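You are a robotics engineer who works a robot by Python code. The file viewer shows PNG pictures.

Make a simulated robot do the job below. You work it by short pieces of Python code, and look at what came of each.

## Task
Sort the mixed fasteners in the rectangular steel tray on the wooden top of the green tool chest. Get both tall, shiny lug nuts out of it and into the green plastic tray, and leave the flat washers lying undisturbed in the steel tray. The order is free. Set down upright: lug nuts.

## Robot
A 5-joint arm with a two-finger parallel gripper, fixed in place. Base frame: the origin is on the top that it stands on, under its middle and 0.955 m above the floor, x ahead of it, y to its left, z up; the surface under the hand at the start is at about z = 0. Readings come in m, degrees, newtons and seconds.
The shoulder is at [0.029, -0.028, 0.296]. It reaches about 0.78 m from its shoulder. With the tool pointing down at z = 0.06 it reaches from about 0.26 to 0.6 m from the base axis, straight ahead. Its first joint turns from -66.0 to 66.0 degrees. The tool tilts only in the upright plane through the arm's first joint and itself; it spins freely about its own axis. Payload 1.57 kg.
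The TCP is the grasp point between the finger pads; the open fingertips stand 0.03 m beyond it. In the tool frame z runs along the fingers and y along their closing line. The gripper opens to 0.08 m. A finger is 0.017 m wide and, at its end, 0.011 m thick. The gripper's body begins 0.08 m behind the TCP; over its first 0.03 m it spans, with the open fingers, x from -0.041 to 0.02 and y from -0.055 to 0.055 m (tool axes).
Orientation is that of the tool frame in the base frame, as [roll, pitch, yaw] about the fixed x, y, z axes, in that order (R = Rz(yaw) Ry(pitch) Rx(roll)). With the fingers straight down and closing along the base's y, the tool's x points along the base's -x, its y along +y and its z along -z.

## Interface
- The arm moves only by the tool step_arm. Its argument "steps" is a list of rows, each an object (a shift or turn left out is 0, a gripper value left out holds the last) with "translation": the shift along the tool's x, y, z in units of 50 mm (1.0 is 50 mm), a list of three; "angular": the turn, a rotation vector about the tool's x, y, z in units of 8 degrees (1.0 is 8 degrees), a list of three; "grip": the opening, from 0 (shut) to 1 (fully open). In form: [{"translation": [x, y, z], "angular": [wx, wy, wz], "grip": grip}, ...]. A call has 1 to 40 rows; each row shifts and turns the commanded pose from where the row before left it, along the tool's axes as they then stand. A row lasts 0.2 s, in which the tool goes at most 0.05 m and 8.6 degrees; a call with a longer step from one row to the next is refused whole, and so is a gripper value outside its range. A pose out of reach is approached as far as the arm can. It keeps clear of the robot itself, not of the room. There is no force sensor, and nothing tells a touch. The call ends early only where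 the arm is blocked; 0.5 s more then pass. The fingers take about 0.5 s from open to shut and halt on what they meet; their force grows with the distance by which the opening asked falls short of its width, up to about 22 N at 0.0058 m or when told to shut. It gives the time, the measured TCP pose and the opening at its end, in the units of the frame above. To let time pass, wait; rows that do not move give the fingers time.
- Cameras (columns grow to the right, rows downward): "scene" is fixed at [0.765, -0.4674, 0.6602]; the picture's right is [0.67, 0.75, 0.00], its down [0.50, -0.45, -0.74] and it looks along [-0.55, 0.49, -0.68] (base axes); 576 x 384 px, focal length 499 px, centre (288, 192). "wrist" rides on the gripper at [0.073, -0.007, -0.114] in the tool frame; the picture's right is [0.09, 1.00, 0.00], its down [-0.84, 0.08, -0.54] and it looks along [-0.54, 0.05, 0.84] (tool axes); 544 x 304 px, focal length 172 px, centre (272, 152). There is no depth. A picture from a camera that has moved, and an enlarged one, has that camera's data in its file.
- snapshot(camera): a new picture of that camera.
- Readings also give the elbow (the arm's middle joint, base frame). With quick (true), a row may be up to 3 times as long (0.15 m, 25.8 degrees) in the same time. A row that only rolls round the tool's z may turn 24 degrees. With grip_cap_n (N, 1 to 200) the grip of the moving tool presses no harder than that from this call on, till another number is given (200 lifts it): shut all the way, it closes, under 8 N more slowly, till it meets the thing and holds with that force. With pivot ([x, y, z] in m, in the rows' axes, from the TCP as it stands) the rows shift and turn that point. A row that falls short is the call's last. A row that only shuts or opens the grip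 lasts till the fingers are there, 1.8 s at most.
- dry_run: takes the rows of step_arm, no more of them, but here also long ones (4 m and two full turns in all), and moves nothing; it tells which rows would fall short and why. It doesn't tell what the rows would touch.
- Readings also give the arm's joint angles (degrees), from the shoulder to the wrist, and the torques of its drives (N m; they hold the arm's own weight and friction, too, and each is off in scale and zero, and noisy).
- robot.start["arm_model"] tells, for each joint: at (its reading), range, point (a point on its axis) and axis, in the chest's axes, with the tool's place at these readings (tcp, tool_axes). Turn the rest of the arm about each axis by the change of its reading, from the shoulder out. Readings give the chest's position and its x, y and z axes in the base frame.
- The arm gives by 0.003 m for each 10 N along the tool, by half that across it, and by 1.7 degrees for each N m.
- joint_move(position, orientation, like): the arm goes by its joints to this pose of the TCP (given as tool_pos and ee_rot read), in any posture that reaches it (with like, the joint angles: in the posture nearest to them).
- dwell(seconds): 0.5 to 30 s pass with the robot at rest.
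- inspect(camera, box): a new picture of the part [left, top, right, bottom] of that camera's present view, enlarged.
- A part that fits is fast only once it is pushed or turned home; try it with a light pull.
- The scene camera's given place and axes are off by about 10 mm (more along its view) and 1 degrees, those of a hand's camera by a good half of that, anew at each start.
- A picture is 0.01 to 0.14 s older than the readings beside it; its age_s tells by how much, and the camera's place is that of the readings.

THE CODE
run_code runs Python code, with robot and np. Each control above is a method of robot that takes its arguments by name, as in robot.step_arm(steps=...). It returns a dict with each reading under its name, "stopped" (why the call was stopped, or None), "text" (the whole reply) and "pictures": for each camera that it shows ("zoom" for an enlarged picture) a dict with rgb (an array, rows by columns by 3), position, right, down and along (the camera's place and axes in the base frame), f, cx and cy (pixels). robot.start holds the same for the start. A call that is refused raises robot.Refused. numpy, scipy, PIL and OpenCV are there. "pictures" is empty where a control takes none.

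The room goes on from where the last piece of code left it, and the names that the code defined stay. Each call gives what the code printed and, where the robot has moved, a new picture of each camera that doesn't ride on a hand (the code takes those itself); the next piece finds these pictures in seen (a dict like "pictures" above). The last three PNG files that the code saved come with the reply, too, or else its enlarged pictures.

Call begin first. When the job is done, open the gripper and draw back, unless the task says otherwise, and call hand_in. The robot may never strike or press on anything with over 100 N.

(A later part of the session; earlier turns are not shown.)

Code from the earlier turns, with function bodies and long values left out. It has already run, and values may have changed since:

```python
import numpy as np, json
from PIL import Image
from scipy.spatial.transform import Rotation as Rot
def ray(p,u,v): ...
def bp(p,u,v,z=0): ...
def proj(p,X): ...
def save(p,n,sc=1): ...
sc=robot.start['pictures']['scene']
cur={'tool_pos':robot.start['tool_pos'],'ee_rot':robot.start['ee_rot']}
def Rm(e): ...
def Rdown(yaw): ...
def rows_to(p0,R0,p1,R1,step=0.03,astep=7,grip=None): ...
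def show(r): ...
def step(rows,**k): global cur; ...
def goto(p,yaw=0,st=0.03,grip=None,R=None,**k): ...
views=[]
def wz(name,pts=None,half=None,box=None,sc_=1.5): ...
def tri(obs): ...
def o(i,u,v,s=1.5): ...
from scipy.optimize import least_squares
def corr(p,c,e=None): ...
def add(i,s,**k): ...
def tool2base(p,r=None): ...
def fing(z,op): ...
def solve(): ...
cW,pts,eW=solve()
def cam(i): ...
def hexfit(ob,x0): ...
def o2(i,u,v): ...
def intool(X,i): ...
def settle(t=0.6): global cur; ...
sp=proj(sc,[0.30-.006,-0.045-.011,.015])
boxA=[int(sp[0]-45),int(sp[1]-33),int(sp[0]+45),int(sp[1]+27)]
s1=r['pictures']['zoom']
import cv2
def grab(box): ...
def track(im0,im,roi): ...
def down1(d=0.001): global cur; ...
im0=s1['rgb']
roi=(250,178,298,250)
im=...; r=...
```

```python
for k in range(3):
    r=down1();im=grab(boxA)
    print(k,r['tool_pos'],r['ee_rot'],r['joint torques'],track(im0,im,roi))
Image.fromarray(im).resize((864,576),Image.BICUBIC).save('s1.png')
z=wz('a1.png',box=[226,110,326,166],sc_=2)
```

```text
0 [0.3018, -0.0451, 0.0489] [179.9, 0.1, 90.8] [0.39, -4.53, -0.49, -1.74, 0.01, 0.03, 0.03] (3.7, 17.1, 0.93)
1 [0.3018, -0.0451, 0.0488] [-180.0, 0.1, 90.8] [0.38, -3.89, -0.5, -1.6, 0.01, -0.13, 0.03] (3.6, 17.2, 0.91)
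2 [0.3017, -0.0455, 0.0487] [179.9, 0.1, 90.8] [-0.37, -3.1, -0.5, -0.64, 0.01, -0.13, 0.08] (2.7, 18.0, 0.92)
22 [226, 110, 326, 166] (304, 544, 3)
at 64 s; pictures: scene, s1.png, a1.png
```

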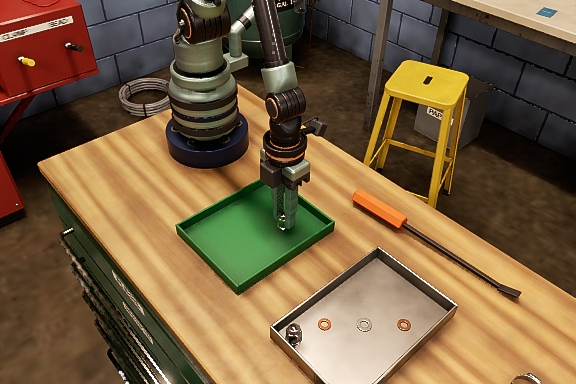

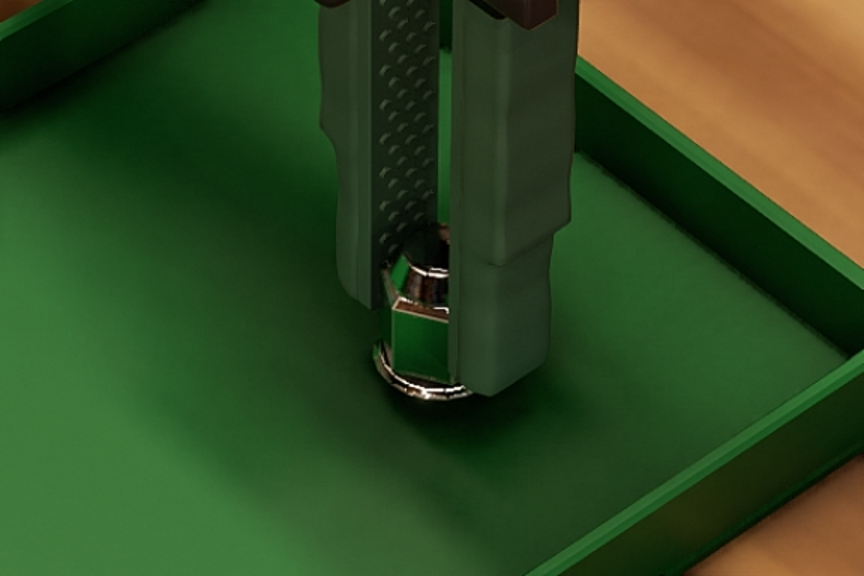

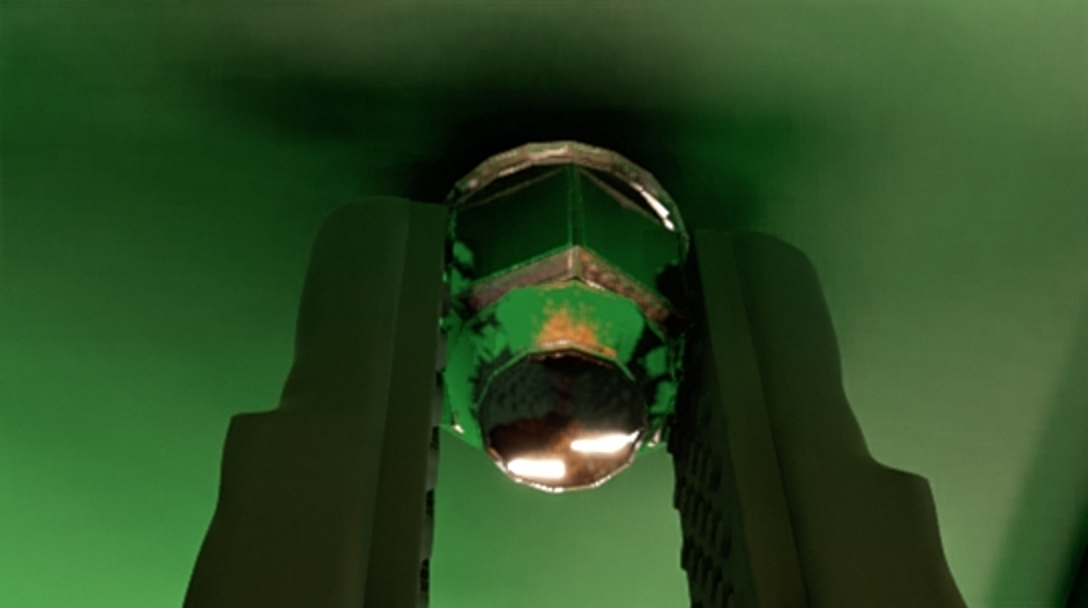

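```python
show(down1(-0.001))
step([{'grip':0.30}]);step([{'grip':0.5}]);settle()
z=wz('a1.png',box=[226,110,326,166],sc_=2)
p=cur['tool_pos']
goto([p[0],p[1],0.075],-89.3,st=0.006)
goto([p[0],p[1],0.12],-89.3,st=0.02);settle()
Image.fromarray(grab(boxA)).resize((864,576),Image.BICUBIC).save('s1.png')
Image.fromarray(grab([260,300,350,360])).resize((864,576),Image.BICUBIC).save('s2.png')
```

```text
t 65.2 pos [0.3014, -0.0454, 0.0464] rot [179.8, -0.1, 90.7] open 0.0197 stop None 
  q [8.6, 21.2, 0.0, 134.0, 0.0, 24.6, 80.7] tq [0.11, -3.46, -0.51, -0.98, 0.01, 0.17, 0.04]
t 66.3 pos [0.2998, -0.0456, 0.0466] rot [179.9, -0.1, 90.8] open 0.0238 stop None 
  q [8.6, 21.4, 0.0, 134.0, 0.0, 24.5, 80.6] tq [0.38, -4.33, -0.49, -1.74, 0.01, 0.02, 0.03]
t 66.9 pos [0.2998, -0.0456, 0.0466] rot [179.9, -0.1, 90.8] open 0.0395 stop None 
  q [8.6, 21.4, 0.0, 134.0, 0.0, 24.5, 80.6] tq [0.42, -4.37, -0.46, -1.73, 0.03, 0.02, 0.03]
t 67.5 pos [0.2998, -0.0456, 0.0466] rot [179.9, -0.1, 90.8] open 0.0395 stop None 
  q [8.6, 21.4, 0.0, 134.0, 0.0, 24.5, 80.6] tq [0.42, -4.4, -0.51, -1.71, 0.0, 0.0, 0.03]
23 [226, 110, 326, 166] (304, 544, 3)
t 68.8 pos [0.3007, -0.0455, 0.0756] rot [179.8, -0.1, 90.8] open 0.0395 stop None 
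  q [8.6, 14.9, 0.0, 134.5, 0.0, 30.4, 80.6] tq [0.41, -3.63, -0.49, -1.93, 0.01, 0.05, 0.03]
t 69.9 pos [0.2994, -0.0451, 0.1198] rot [179.9, -0.1, 90.8] open 0.0395 stop None 
  q [8.5, 5.6, 0.0, 134.2, 0.0, 40.1, 80.8] tq [0.33, -3.71, -0.51, -2.55, 0.0, 0.05, 0.05]
t 70.5 pos [0.2992, -0.045, 0.1198] rot [179.9, -0.1, 90.8] open 0.0395 stop None 
  q [8.5, 5.6, 0.0, 134.2, 0.0, 40.1, 80.8] tq [0.37, -3.53, -0.49, -2.57, 0.03, 0.0, 0.03]
at 70 s; pictures: scene, a1.png, s1.png, s2.png
```

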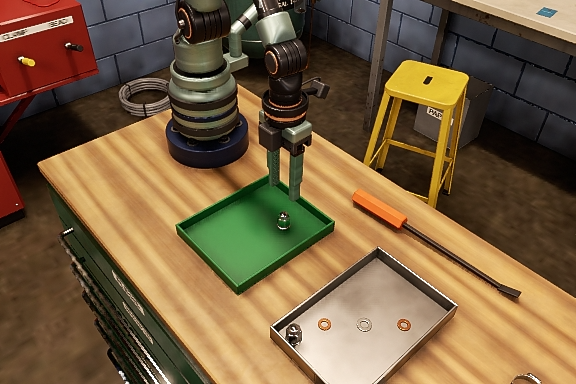

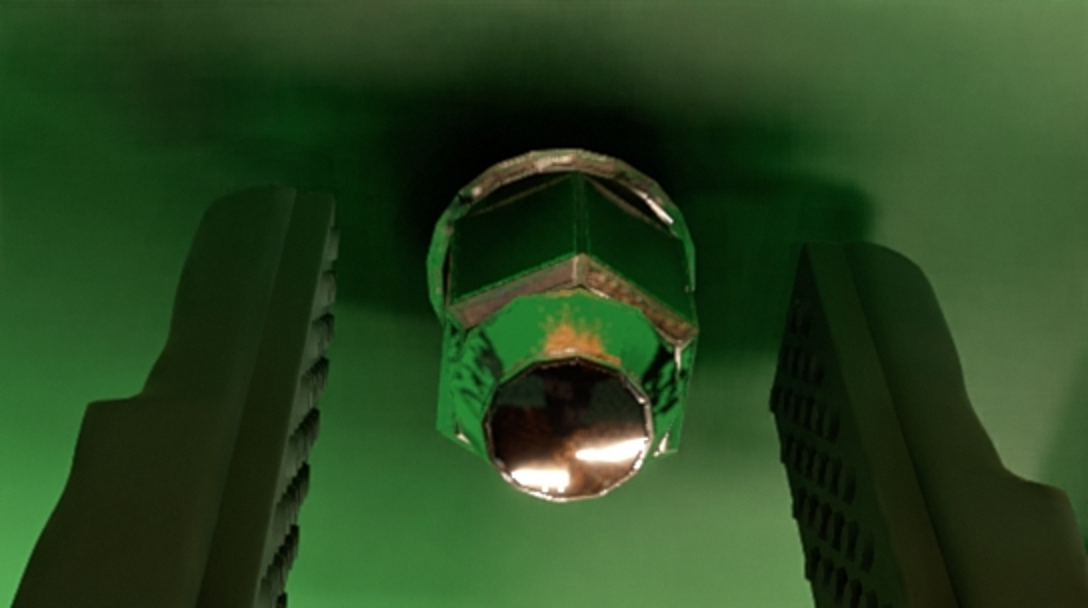

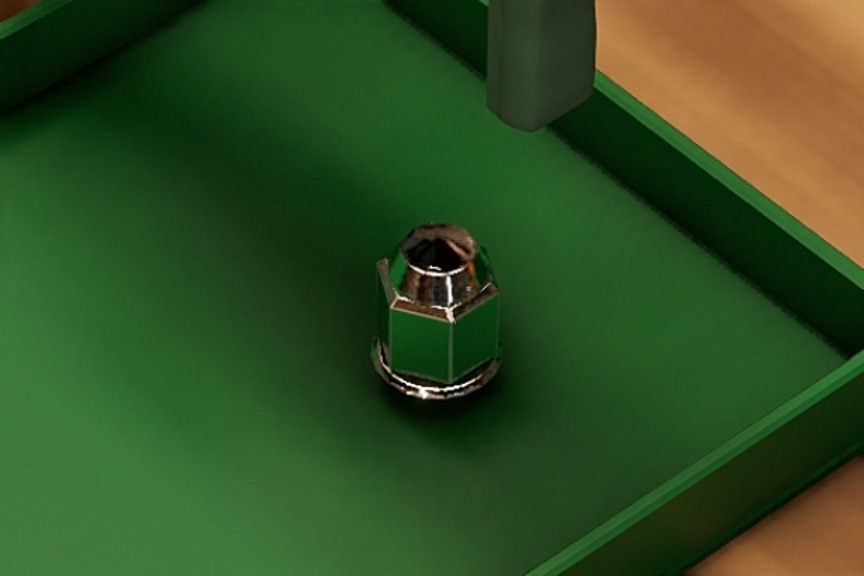

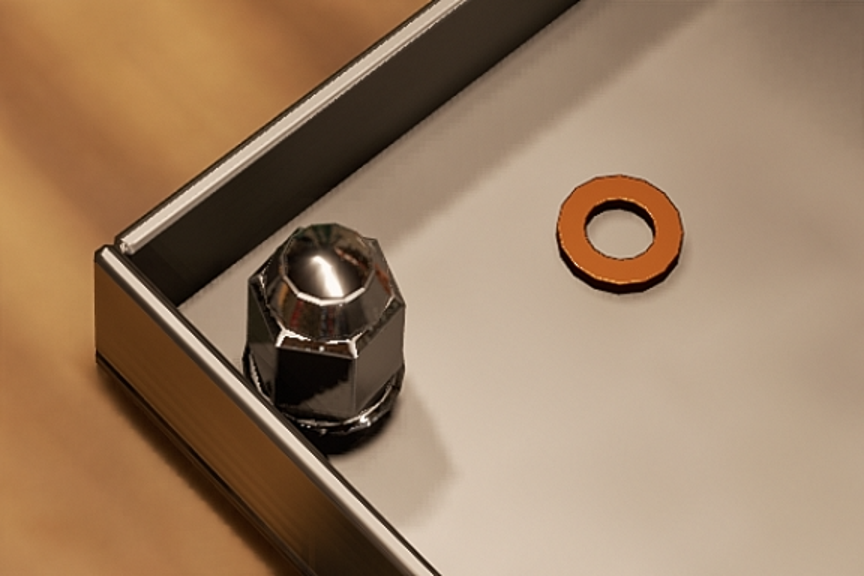

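```python
goto([0.50,-0.17,0.12],-85,st=0.025);settle()
goto([0.50,-0.215,0.085],-85,st=0.02);settle()
z=wz('b1.png',[np.array([.4843,-.1866,.03]),np.array([.458,-.205,.03])],sc_=2)
goto([0.485,-0.1866,0.085],-85,st=0.01);settle()
z=wz('b2.png',box=[220,100,330,161],sc_=2)
goto([0.455,-0.20,0.085],-85,st=0.01);settle()
z=wz('b3.png',[np.array([.4843,-.1866,.03]),np.array([.458,-.205,.03])],sc_=2)
```

```text
t 72.8 pos [0.5021, -0.1709, 0.1176] rot [-179.5, -0.2, 94.6] open 0.0395 stop None 
  q [18.8, 48.9, 0.0, 67.8, 0.0, 63.8, 66.6] tq [0.4, -8.49, -0.51, -3.22, 0.0, -0.05, 0.03]
t 73.4 pos [0.502, -0.1707, 0.1178] rot [-179.7, -0.1, 94.6] open 0.0395 stop None 
  q [18.8, 48.6, 0.0, 68.2, 0.0, 63.5, 66.6] tq [0.34, -8.48, -0.49, -3.17, 0.02, -0.03, 0.04]
t 74.5 pos [0.4992, -0.2144, 0.086] rot [179.9, 0.0, 94.9] open 0.0395 stop None 
  q [23.3, 55.1, 0.0, 63.1, 0.0, 61.6, 61.7] tq [0.39, -8.83, -0.46, -3.03, 0.02, -0.06, 0.03]
t 75.1 pos [0.4991, -0.2143, 0.0856] rot [179.9, 0.1, 94.9] open 0.0395 stop None 
  q [23.3, 55.1, 0.0, 63.3, 0.0, 61.5, 61.7] tq [0.34, -8.64, -0.47, -3.26, 0.01, 0.03, 0.03]
24 [203, 74, 296, 126] (304, 544, 3)
t 76.3 pos [0.4853, -0.1887, 0.0844] rot [179.8, 0.1, 94.9] open 0.0395 stop None 
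  q [21.3, 49.7, 0.0, 73.2, 0.0, 57.0, 63.7] tq [0.14, -8.04, -0.49, -3.19, 0.01, -0.01, 0.06]
t 76.9 pos [0.4855, -0.1886, 0.0844] rot [179.9, 0.0, 94.9] open 0.0395 stop None 
  q [21.2, 49.7, 0.0, 73.1, 0.0, 57.1, 63.7] tq [0.38, -7.98, -0.5, -3.33, 0.0, 0.03, 0.03]
25 [220, 100, 330, 161] (304, 544, 3)
t 77.9 pos [0.4531, -0.199, 0.0871] rot [179.9, 0.1, 94.9] open 0.0395 stop None 
  q [23.8, 44.6, 0.0, 82.1, 0.0, 53.2, 61.2] tq [0.21, -7.58, -0.5, -3.35, 0.02, 0.04, 0.01]
t 78.5 pos [0.4536, -0.1987, 0.0871] rot [179.9, 0.1, 94.9] open 0.0395 stop None 
  q [23.7, 44.7, 0.0, 81.9, 0.0, 53.3, 61.3] tq [0.36, -7.41, -0.5, -3.23, 0.01, 0.03, 0.03]
26 [243, 96, 336, 148] (304, 544, 3)
at 79 s; pictures: scene, b1.png, b2.png, b3.png
```

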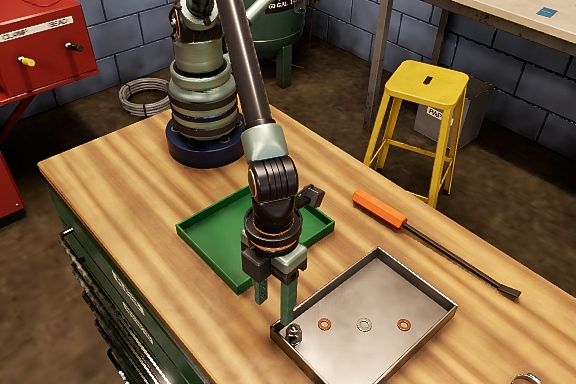

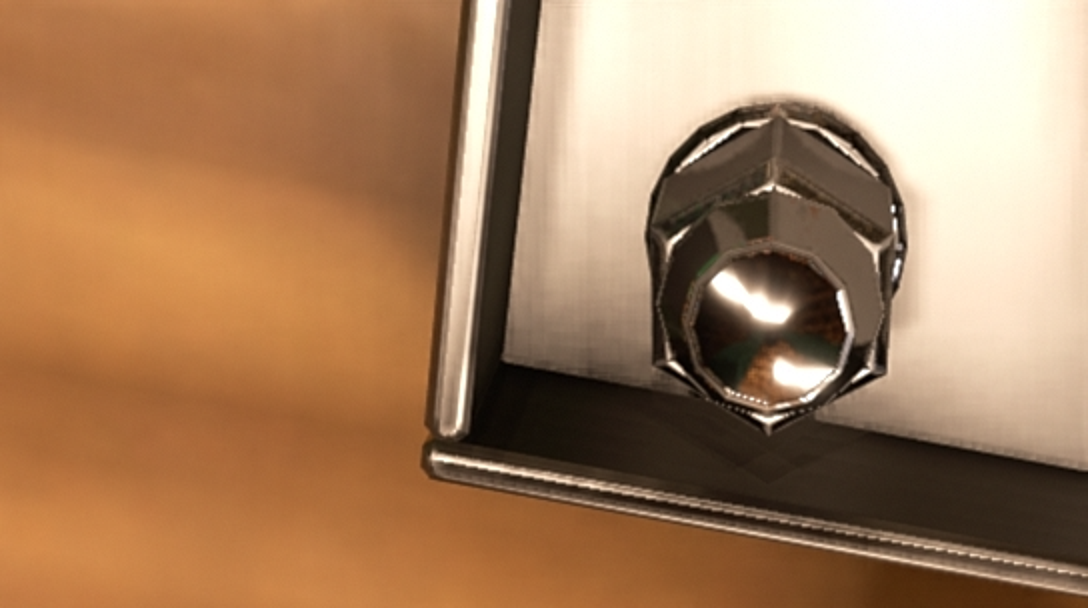

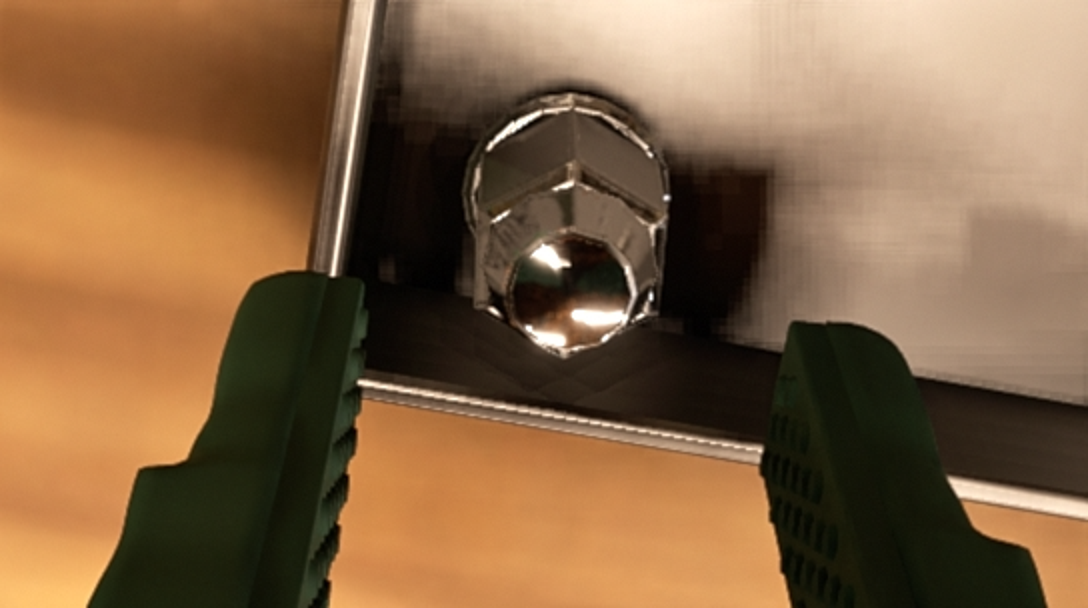

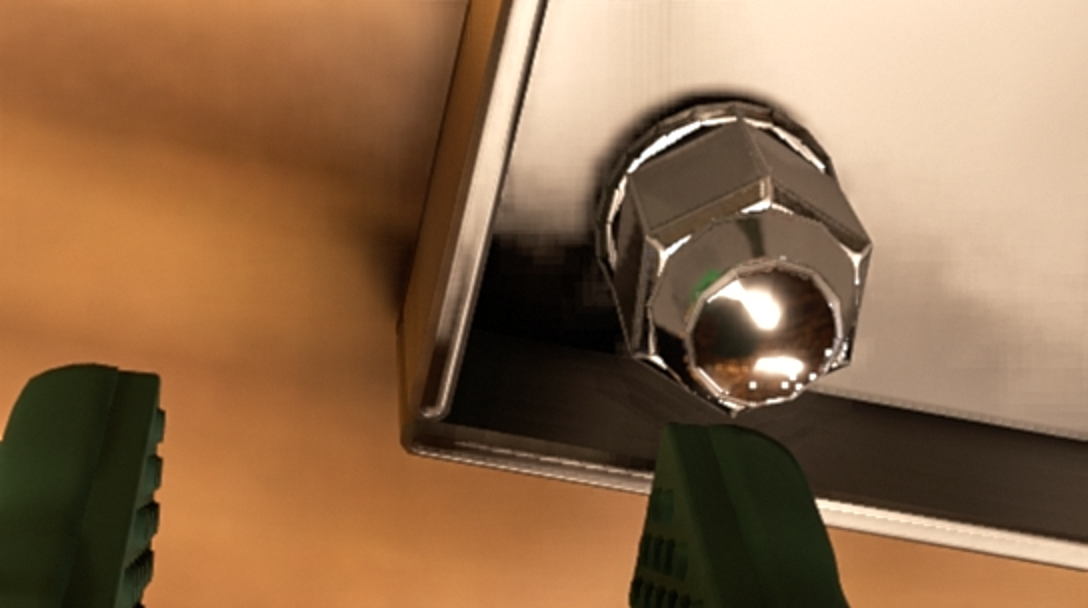

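```python
H={24:[(654,233),(653,366),(768,436),(887,373),(896,235),(774,161)],25:[(476,305),(563,359),(657,314),(667,222),(574,161),(478,210)],26:[(646,237),(633,357),(733,417),(850,363),(873,246),(766,177)],11:[(465,462),(545,587),(683,581),(749,447),(666,326),(526,333)]}
hB=hexfit([(cam(i),2,L) for i,L in H.items()],[.484,-.187,.03])
hB2=hexfit([(cam(i),2,L) for i,L in H.items() if i!=11],[.484,-.187,.03])
print('rim end',tri([o2(24,450,432),o2(26,432,413),o2(11,408,58)]))
print('rim end',tri([o2(24,450,432),o2(26,432,413)]))
print('floor corner',[bp(cam(24),503/2,360/2,z) for z in (.003,.005)])
for zz in (.025,.028,.031):
    print(zz)
    for i,L in {24:[(505,0),(469,430)],25:[(385,0),(343,275)],26:[(547,0),(449,415)]}.items():
        c=np.mean([bp(cam(i),u/2,v/2,hB[2]) for u,v in H[i]],0)
        print('  ',i,c,[bp(cam(i),u/2,v/2,zz)[:2] for u,v in L])
```

```text
[ 0.4838 -0.1872  0.0343  0.0115] corner ang 38.93676807361524 rms 3.7994871008865436
[ 0.4846 -0.1892  0.0292  0.0119] corner ang 39.040182138930774 rms 2.8510120985553096
rim end (array([ 0.4575, -0.2039,  0.034 ]), [array([-2.4, -4.3]), array([0.5, 1.2]), array([-3.1,  2.6])])
rim end (array([ 0.4577, -0.2055,  0.0307]), [array([ 0.8, -1.5]), array([-0.8,  1.4])])
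floor corner [array([ 0.4586, -0.2078,  0.003 ]), array([ 0.4588, -0.2072,  0.005 ])]
0.025
   24 [ 0.4838 -0.188   0.0343] [array([ 0.458 , -0.1704]), array([ 0.4586, -0.2075])]
   25 [ 0.4852 -0.1868  0.0343] [array([ 0.4612, -0.1654]), array([ 0.461 , -0.1973])]
   26 [ 0.483  -0.1871  0.0343] [array([ 0.4599, -0.1669]), array([ 0.4602, -0.2078])]
0.028
   24 [ 0.4838 -0.188   0.0343] [array([ 0.4584, -0.1698]), array([ 0.4589, -0.2064])]
   25 [ 0.4852 -0.1868  0.0343] [array([ 0.4613, -0.1645]), array([ 0.4612, -0.1959])]
   26 [ 0.483  -0.1871  0.0343] [array([ 0.4595, -0.1662]), array([ 0.4598, -0.2064])]
0.031
   24 [ 0.4838 -0.188   0.0343] [array([ 0.4587, -0.1693]), array([ 0.4593, -0.2052])]
   25 [ 0.4852 -0.1868  0.0343] [array([ 0.4614, -0.1636]), array([ 0.4613, -0.1945])]
   26 [ 0.483  -0.1871  0.0343] [array([ 0.4591, -0.1655]), array([ 0.4594, -0.205 ])]
at 79 s; pictures: none, as the robot has not moved
```

```python
# fixed camera-in-tool from settled views
ids=[20,21,22,23,24,25,26]
cp=np.mean([intool(views[i]['zoom']['position'],i) for i in ids],0)
cR=Rot.from_matrix([Rm(views[i]['rot']).T@np.stack([views[i]['zoom'][k] for k in('right','down','along')],1) for i in ids]).mean().as_matrix()
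print(cp,[intool(views[i]['zoom']['position'],i) for i in ids])
def tcam(i):
    p=dict(views[i]['zoom']);p['position']=cp;p['right'],p['down'],p['along']=cR.T
    return corr(p,cW)
for u,v in [(333,196),(803,242),(220,197),(905,255)]: print('finger',bp(tcam(17),u/2,v/2,.03))
def hex_tool(i,L,R=0.0117):
    p=tcam(i)
    def cs(x):
        a=x[3]+np.arange(6)*np.pi/3
        return np.stack([x[0]+R*np.cos(a),x[1]+R*np.sin(a),np.full(6,x[2])],1)
    def res(x):
        uv=np.array([proj(p,c) for c in cs(x)]);out=[]
        for q in L:
            d=uv-np.array(q)/2;out+=list(d[np.argmin((d**2).sum(1))])
        return np.array(out)
    z0=views[i]['pos'][2]-.032
    c0=np.mean([bp(p,u/2,v/2,z0) for u,v in L],0)
    s=least_squares(res,[c0[0],c0[1],z0,0],x_scale=[.001,.001,.001,.1]);print('hex in tool',s.x[:3],np.degrees(s.x[3]),np.sqrt(np.mean(s.fun**2)));return s.x
hex_tool(17,[(435,421),(675,440),(694,323),(444,298),(579,243)])
hex_tool(25,H[25])
step([{'grip':0.325}])
goto([0.4858,-0.1872,0.085],-83.5,st=0.01);settle()
goto([0.4858,-0.1872,0.073],-83.5,st=0.004);settle()
BOX=[230,110,320,160]
z=wz('b1.png',box=BOX,sc_=2)
boxB=[255,290,345,350]
Image.fromarray(grab(boxB)).resize((864,576),Image.BICUBIC).save('s2.png')
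```

```text
[ 0.0725 -0.008  -0.114 ] [array([ 0.073 , -0.0065, -0.1126]), array([ 0.0736, -0.0085, -0.1143]), array([ 0.0715, -0.0089, -0.1138]), array([ 0.0721, -0.0065, -0.1136]), array([ 0.0721, -0.0094, -0.1153]), array([ 0.0731, -0.0085, -0.1152]), array([ 0.072 , -0.008 , -0.1132])]
finger [ 0.0069 -0.0209  0.03  ]
finger [0.0069 0.0204 0.03  ]
finger [ 0.0057 -0.0306  0.03  ]
finger [0.0066 0.0295 0.03  ]
hex in tool [ 0.     -0.0002  0.0153] -0.5009819083157775 0.6137876053494402
hex in tool [-0.0003  0.0001  0.0546] -3.2002938994885732 0.8262596307994307
t 79.5 pos [0.4536, -0.1987, 0.0871] rot [179.9, 0.1, 94.9] open 0.0277 stop None 
  q [23.7, 44.7, 0.0, 81.9, 0.0, 53.3, 61.3] tq [0.41, -7.59, -0.48, -3.1, 0.01, 0.02, 0.04]
t 80.6 pos [0.486, -0.1878, 0.0832] rot [-179.6, -0.2, 96.8] open 0.0256 stop None 
  q [21.2, 50.6, 0.0, 71.8, 0.0, 58.1, 62.1] tq [0.54, -8.53, -0.46, -2.9, 0.01, -0.07, 0.06]
t 81.2 pos [0.4859, -0.1883, 0.0834] rot [-179.7, -0.1, 96.7] open 0.0256 stop None 
  q [21.2, 50.5, 0.0, 72.0, 0.0, 57.9, 62.1] tq [0.42, -8.32, -0.45, -3.07, 0.02, 0.0, 0.03]
t 82.3 pos [0.4864, -0.1867, 0.0751] rot [179.9, 0.1, 96.7] open 0.0256 stop None 
  q [21.0, 51.3, 0.0, 72.6, 0.0, 56.0, 62.2] tq [0.78, -7.75, -0.49, -2.95, 0.02, -0.08, 0.0]
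t 82.9 pos [0.4862, -0.1869, 0.0749] rot [179.9, 0.0, 96.7] open 0.0256 stop None 
  q [21.1, 51.3, 0.0, 72.6, 0.0, 56.0, 62.2] tq [0.35, -8.15, -0.51, -3.21, 0.0, 0.03, 0.03]
27 [230, 110, 320, 160] (304, 544, 3)
at 83 s; pictures: scene, b1.png, s2.png
```

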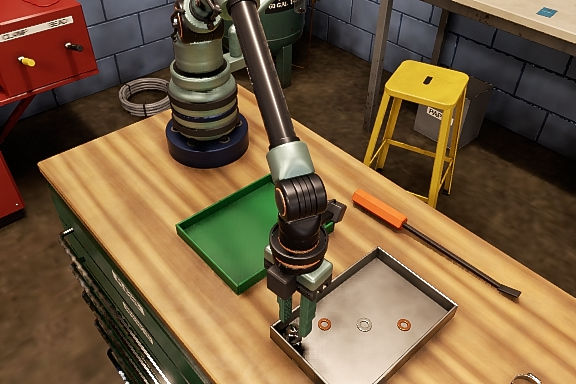

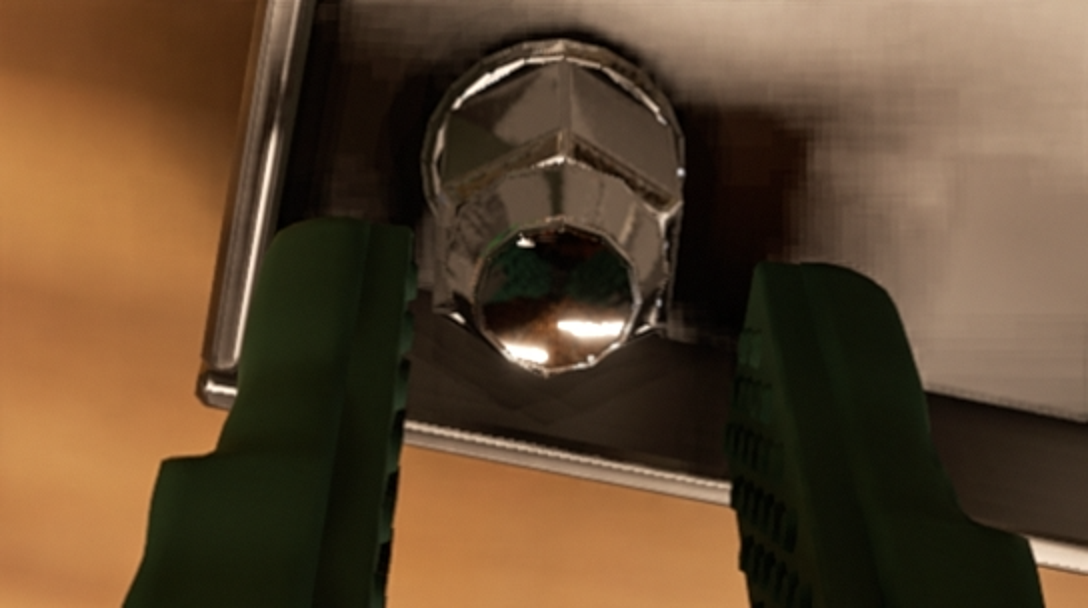

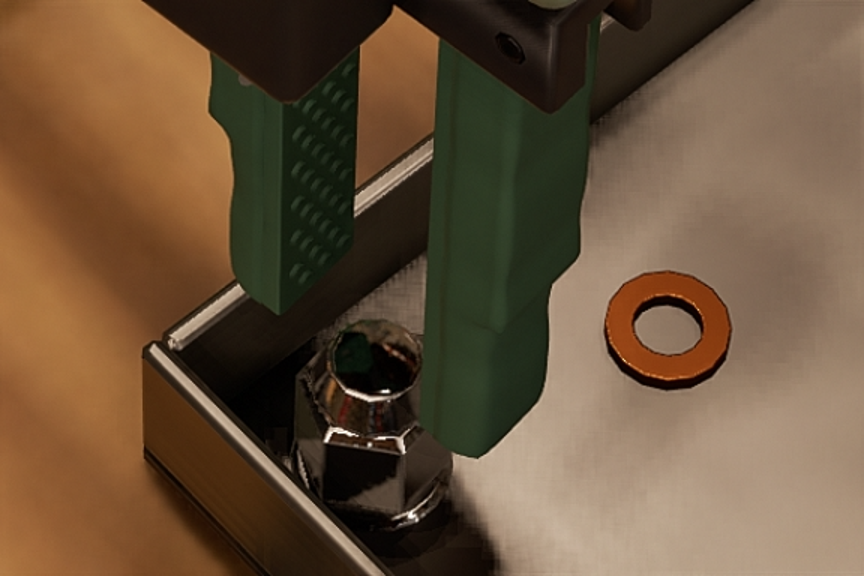

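```python
x=hex_tool(27,[(433,312),(546,379),(666,333),(681,205),(565,128),(440,190)])
for zz in (x[2],x[2]+.002):
    a,b=bp(tcam(27),315/2,0,zz),bp(tcam(27),277/2,220/2,zz);print(a,b,'rim y at x=+-8mm,0',[a[1]+(b[1]-a[1])*(t-a[0])/(b[0]-a[0]) for t in(.008,0,-.008)])
for u,v in [(410,227),(758,263),(277,233)]: print('finger',bp(tcam(27),u/2,v/2,.03))
print(bp(tcam(27),238/2,375/2,.018),bp(tcam(27),238/2,375/2,.022))
```

```text
hex in tool [-0.0003 -0.0017  0.0419] -1.9186820031292704 0.8473047739494453
[ 0.0202 -0.0232  0.0419] [ 0.0009 -0.0254  0.0419] rim y at x=+-8mm,0 [np.float64(-0.024570468839229736), np.float64(-0.02549428548148593), np.float64(-0.026418102123742127)]
[ 0.0195 -0.0233  0.0439] [-0.0001 -0.0256  0.0439] rim y at x=+-8mm,0 [np.float64(-0.024645238986774735), np.float64(-0.025569055629030932), np.float64(-0.026492872271287125)]
finger [ 0.007  -0.0139  0.03  ]
finger [0.0069 0.0135 0.03  ]
finger [ 0.0054 -0.0243  0.03  ]
[-0.0008 -0.0256  0.018 ] [-0.0031 -0.026   0.022 ]
at 83 s; pictures: none, as the robot has not moved
```

```python
def mv(dx=0,dy=0,dz=0,n=1):
    global cur
    robot.step_arm(steps=[{'translation':[dx/n/0.05,dy/n/0.05,dz/n/0.05]}]*n);cur=robot.dwell(seconds=0.6)
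    print(cur['tool_pos'],cur['ee_rot'],cur['opening'],cur['joint torques'])
mv(0,0.0003,0.005,4)
mv(0,0,0.004,4)
z=wz('b1.png',box=BOX,sc_=2)
Image.fromarray(grab(boxB)).resize((864,576),Image.BICUBIC).save('s2.png')
```

```text
[0.4865, -0.1871, 0.0705] [179.9, 0.1, 96.7] 0.0256 [0.42, -8.3, -0.5, -3.15, 0.01, 0.03, 0.03]
[0.4854, -0.1875, 0.0667] [179.9, 0.0, 96.7] 0.0256 [0.4, -8.18, -0.48, -3.16, 0.02, 0.02, 0.03]
28 [230, 110, 320, 160] (304, 544, 3)
at 86 s; pictures: scene, b1.png, s2.png
```

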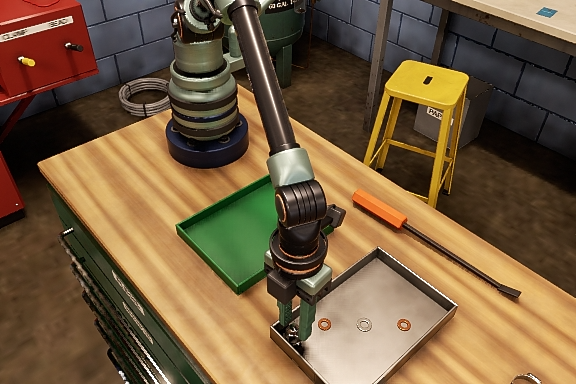

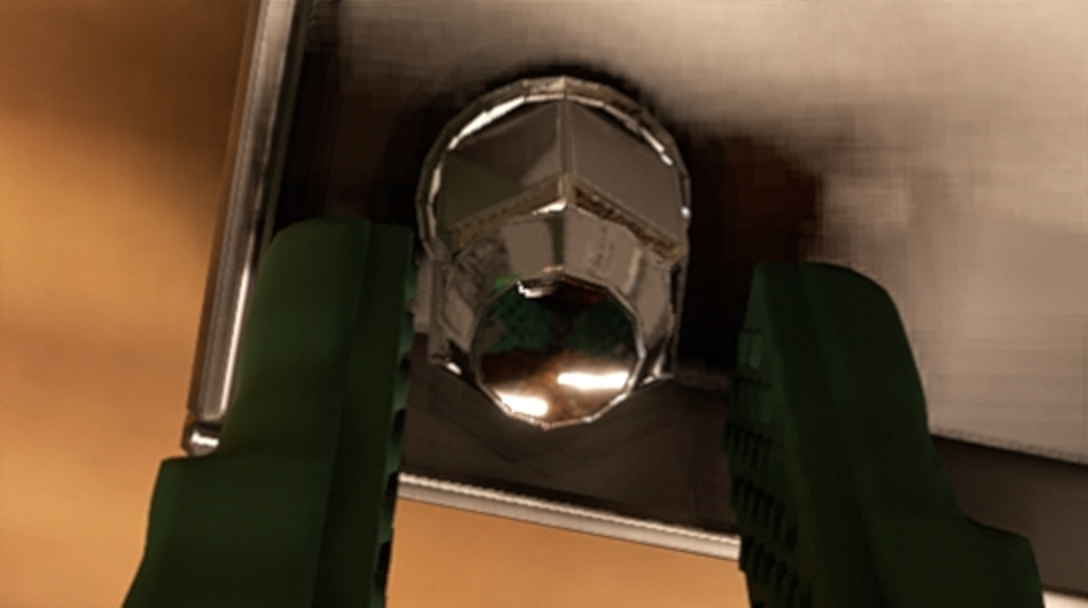

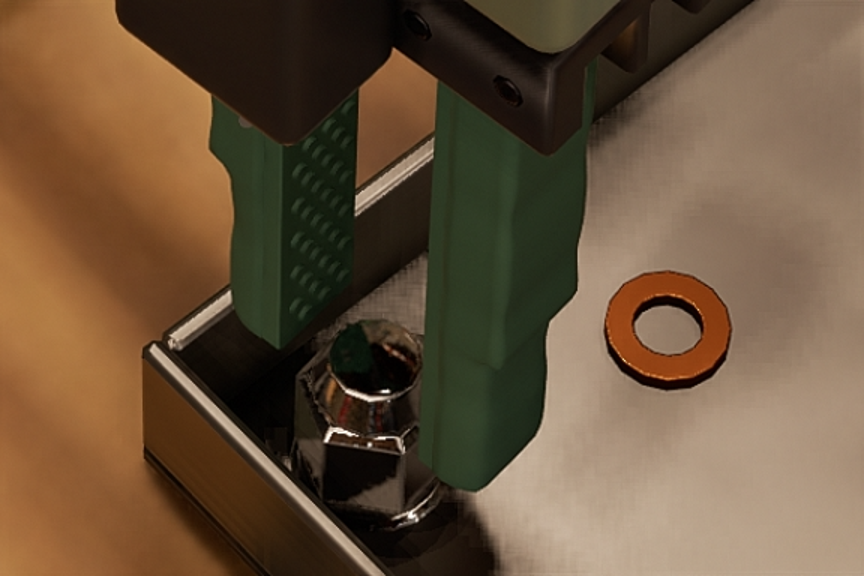

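```python
x=hex_tool(28,[(429,360),(674,380),(689,250),(566,174),(436,236)])
imB0=grab(boxB)
roiT=(90,220,150,310);roiN=(205,280,275,355)
def creep(n,dz=0.0015,dy=0):
    for k in range(n):
        mv(0,dy,dz,2);im=grab(boxB);a,b=track(imB0,im,roiT),track(imB0,im,roiN);print('   tray',a,'nut',b)
        if cur['joint torques'][1]>-7.4 or max(abs(a[0]),abs(a[1]),abs(b[0]),abs(b[1]))>1.5: print('touch');break
    Image.fromarray(im).resize((864,576),Image.BICUBIC).save('s2.png')
    wz('b1.png',box=BOX,sc_=2)
creep(4)
```

```text
hex in tool [-0.0003 -0.0016  0.0331] -2.170643567053372 0.7045021315884952
[0.4868, -0.1864, 0.0646] [179.9, 0.0, 96.7] 0.0256 [0.41, -8.15, -0.49, -3.16, 0.02, 0.02, 0.03]
   tray (-0.0, 0.0, 1.0) nut (-0.0, 0.0, 1.0)
[0.4877, -0.1875, 0.0635] [179.9, 0.1, 96.7] 0.0256 [0.39, -8.17, -0.52, -3.14, 0.02, 0.02, 0.03]
   tray (-0.0, 0.0, 1.0) nut (-0.0, 0.0, 1.0)
[0.4873, -0.1868, 0.0613] [179.9, 0.0, 96.7] 0.0256 [0.39, -8.13, -0.52, -3.13, 0.0, 0.03, 0.04]
   tray (-0.0, 0.0, 1.0) nut (-0.0, 0.0, 1.0)
[0.4861, -0.1873, 0.0601] [179.9, 0.0, 96.7] 0.0256 [0.37, -8.28, -0.47, -3.08, 0.01, 0.02, 0.03]
   tray (-0.0, 0.0, 1.0) nut (-0.0, 0.0, 1.0)
29 [230, 110, 320, 160] (304, 544, 3)
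at 91 s; pictures: scene, s2.png, b1.png
```

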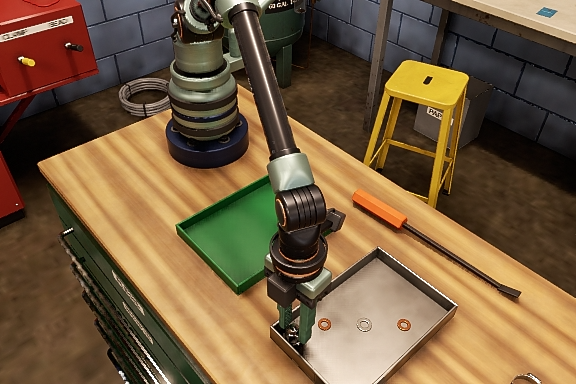

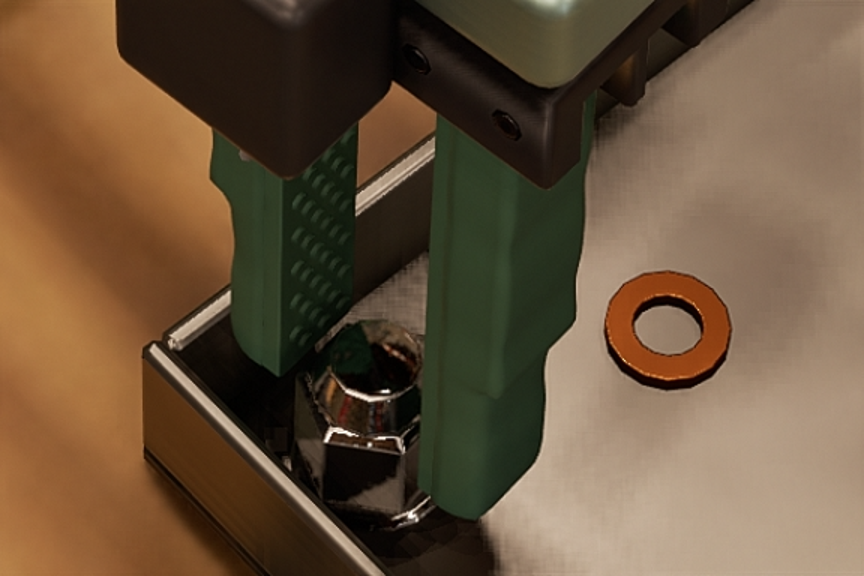

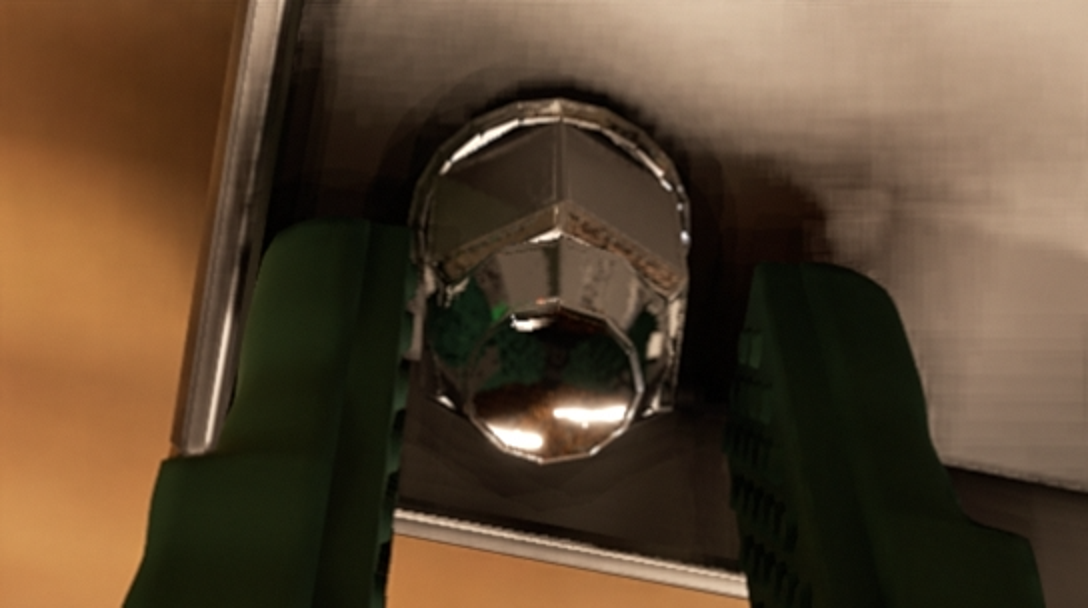

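```python
x=hex_tool(29,[(419,392),(674,412),(688,280),(560,201),(425,263)])
creep(5)
```

```text
hex in tool [ 0.0005 -0.0022  0.0263] -2.1925942798622664 0.7214674867178099
[0.4868, -0.1879, 0.0575] [179.9, 0.0, 96.7] 0.0256 [0.37, -8.29, -0.5, -3.13, 0.01, 0.02, 0.03]
   tray (-0.0, 0.0, 1.0) nut (-0.0, 0.0, 1.0)
[0.4867, -0.1875, 0.0563] [179.9, 0.1, 96.7] 0.0256 [0.41, -8.24, -0.5, -3.08, 0.0, 0.02, 0.03]
   tray (-0.0, 0.0, 1.0) nut (-0.0, 0.0, 0.99)
[0.4871, -0.1877, 0.0547] [179.9, 0.1, 96.7] 0.0256 [0.41, -8.21, -0.47, -3.11, 0.01, 0.03, 0.03]
   tray (-0.0, 0.0, 1.0) nut (-0.0, 0.0, 0.99)
[0.4855, -0.186, 0.054] [179.9, 0.1, 96.7] 0.0256 [0.42, -8.09, -0.51, -3.11, 0.0, 0.02, 0.03]
   tray (-0.0, 0.0, 1.0) nut (-0.0, 0.0, 0.99)
[0.4877, -0.1864, 0.0515] [179.9, 0.0, 96.7] 0.0256 [0.39, -8.21, -0.48, -3.09, 0.03, 0.02, 0.03]
   tray (-0.0, 0.0, 1.0) nut (0.7, 0.6, 0.9)
30 [230, 110, 320, 160] (304, 544, 3)
at 98 s; pictures: scene, s2.png, b1.png
```

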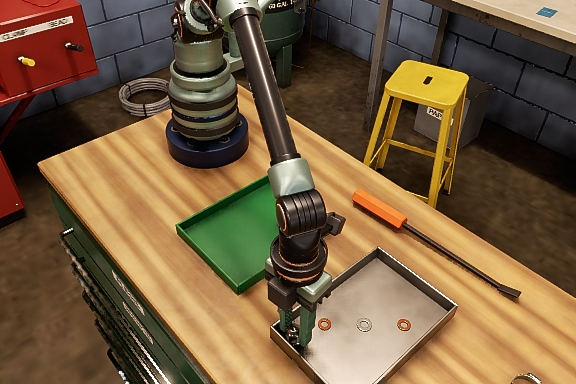

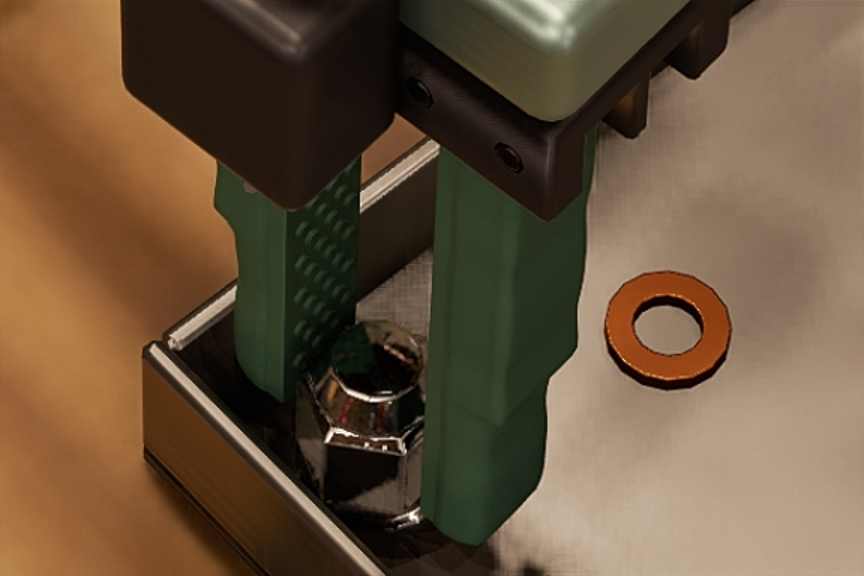

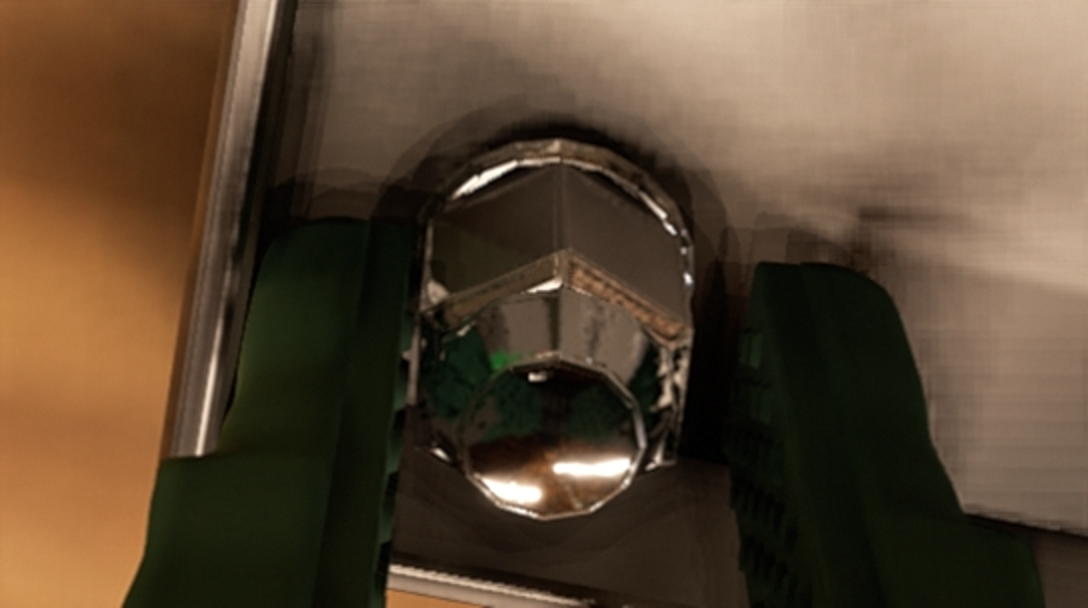

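```python
x=hex_tool(30,[(412,443),(677,464),(693,331),(562,251),(418,313)])
step([{'grip':0.0}],grip_cap_n=6);settle()
step([{'grip':0.0},{},{}],grip_cap_n=14);settle()
im=grab(boxB);print(track(imB0,im,roiT),track(imB0,im,roiN))
Image.fromarray(im).resize((864,576),Image.BICUBIC).save('s2.png')
z=wz('b1.png',box=[226,110,326,166],sc_=2)
```

```text
hex in tool [-0.0001 -0.0022  0.019 ] -1.8377966477798533 0.8668491560153707
t 98.5 pos [0.4877, -0.1864, 0.0515] rot [179.9, 0.0, 96.7] open 0.0202 stop None 
  q [21.0, 54.3, 0.0, 72.0, 0.0, 53.6, 62.3] tq [0.42, -8.11, -0.51, -3.12, 0.01, 0.02, 0.03]
t 99.1 pos [0.4877, -0.1864, 0.0515] rot [179.9, 0.0, 96.7] open 0.0202 stop None 
  q [21.0, 54.3, 0.0, 72.0, 0.0, 53.6, 62.3] tq [0.42, -8.18, -0.5, -3.1, 0.02, 0.03, 0.03]
t 99.8 pos [0.4877, -0.1864, 0.0515] rot [179.9, 0.0, 96.7] open 0.0197 stop None 
  q [21.0, 54.3, 0.0, 72.0, 0.0, 53.6, 62.3] tq [0.39, -8.12, -0.49, -3.06, 0.03, 0.02, 0.03]
t 100.4 pos [0.4877, -0.1864, 0.0515] rot [179.9, 0.0, 96.7] open 0.0197 stop None 
  q [21.0, 54.3, 0.0, 72.0, 0.0, 53.6, 62.3] tq [0.37, -8.11, -0.49, -3.08, 0.0, 0.02, 0.03]
(-0.0, 0.0, 1.0) (5.7, 5.6, 0.85)
31 [226, 110, 326, 166] (304, 544, 3)
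at 100 s; pictures: scene, s2.png, b1.png
```

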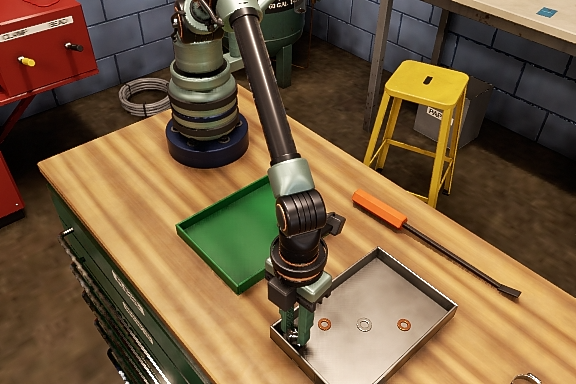

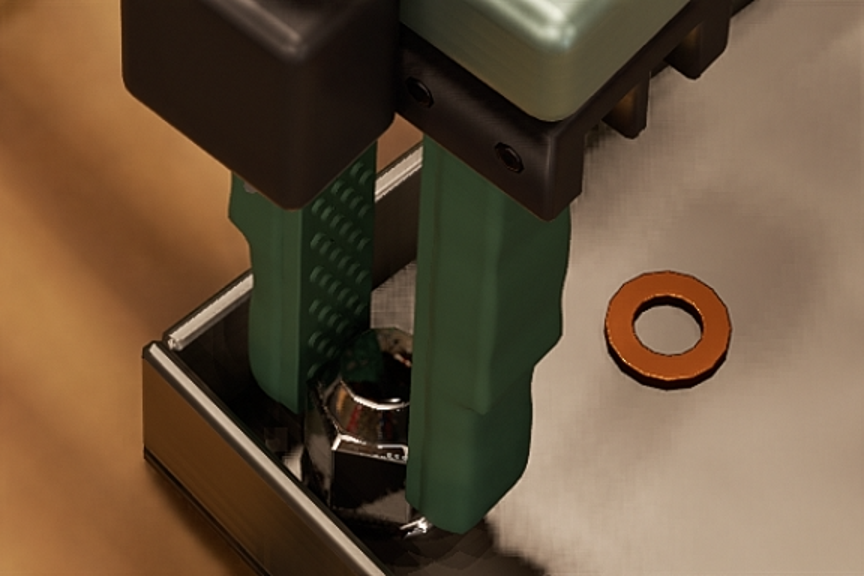

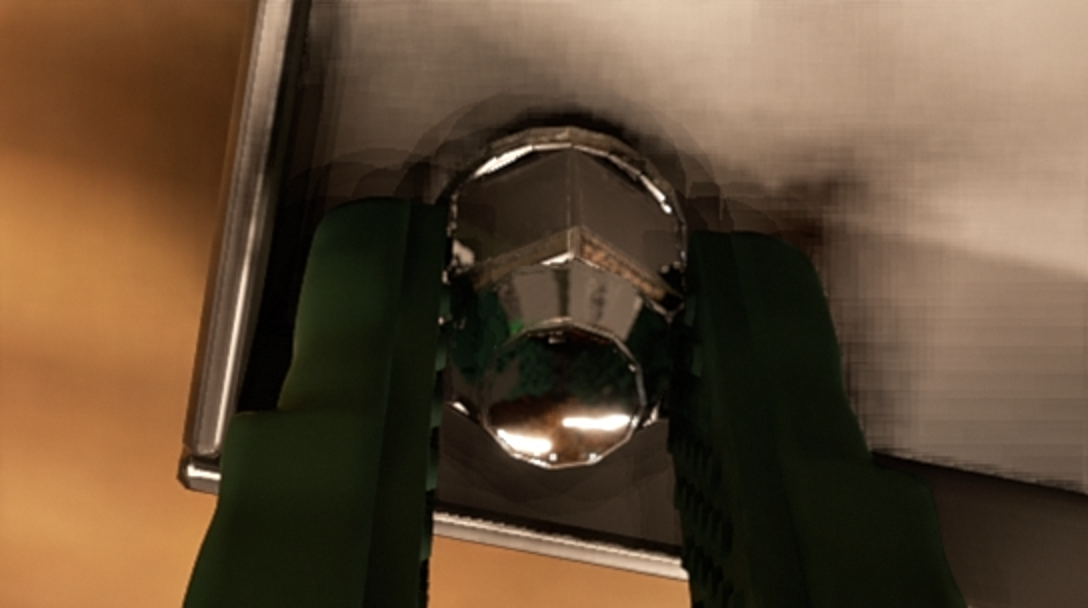

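```python
mv(0.001,0.0015,-0.005,4)
mv(0.002,0.002,-0.012,5)
mv(0,0,-0.045,6)
im=grab(boxB);print(track(imB0,im,roiT))
Image.fromarray(im).resize((864,576),Image.BICUBIC).save('s2.png')
z=wz('b1.png',box=[226,110,326,166],sc_=2)
if cur['opening']>0.018:
    goto([0.295,-0.13,0.11],-83.3,st=0.02);settle()
    goto([0.295,-0.13,0.075],-83.3,st=0.01);settle()
    goto([0.295,-0.13,0.057],-83.3,st=0.004);settle()
    z=wz('b2.png',box=[226,110,326,166],sc_=2)
```

```text
[0.4875, -0.1864, 0.0552] [179.9, 0.0, 96.7] 0.0197 [0.46, -8.37, -0.45, -3.2, 0.02, 0.01, 0.03]
[0.4897, -0.184, 0.068] [179.9, 0.0, 96.7] 0.0197 [0.37, -8.33, -0.5, -3.28, 0.0, 0.0, 0.03]
[0.4894, -0.1835, 0.1123] [179.9, 0.0, 96.7] 0.0197 [0.38, -8.14, -0.45, -3.41, 0.02, 0.0, 0.03]
(0.0, -0.0, 1.0)
32 [226, 110, 326, 166] (304, 544, 3)
t 108.8 pos [0.2951, -0.1296, 0.1126] rot [179.8, 0.1, 96.7] open 0.0197 stop None 
  q [23.7, 10.6, 0.0, 129.9, 0.0, 39.3, 59.6] tq [0.38, -3.9, -0.46, -2.85, 0.02, 0.11, 0.03]
t 109.4 pos [0.2954, -0.1295, 0.1125] rot [179.9, 0.0, 96.7] open 0.0197 stop None 
  q [23.7, 10.7, 0.0, 129.7, 0.0, 39.5, 59.6] tq [0.38, -4.27, -0.49, -2.67, 0.01, 0.01, 0.03]
t 110.6 pos [0.294, -0.1302, 0.0712] rot [-180.0, 0.0, 96.7] open 0.0197 stop None 
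  q [23.9, 18.2, 0.0, 130.4, 0.0, 31.3, 59.3] tq [0.25, -5.06, -0.48, -1.94, 0.03, -0.04, 0.05]
t 111.2 pos [0.2942, -0.1303, 0.0716] rot [179.9, 0.0, 96.7] open 0.0197 stop None 
  q [23.9, 18.1, 0.0, 130.4, 0.0, 31.4, 59.3] tq [0.39, -4.68, -0.45, -2.23, 0.0, 0.03, 0.03]
t 112.3 pos [0.2955, -0.1302, 0.0585] rot [179.9, 0.0, 96.7] open 0.0197 stop None 
  q [23.8, 21.3, 0.0, 130.1, 0.0, 28.5, 59.5] tq [0.4, -4.96, -0.51, -2.07, 0.01, -0.05, 0.03]
t 112.9 pos [0.2955, -0.1302, 0.0588] rot [179.9, 0.1, 96.7] open 0.0197 stop None 
  q [23.8, 21.2, 0.0, 130.1, 0.0, 28.6, 59.5] tq [0.41, -4.85, -0.48, -1.99, 0.02, 0.04, 0.03]
33 [226, 110, 326, 166] (304, 544, 3)
at 113 s; pictures: scene, s2.png, b1.png, b2.png
```

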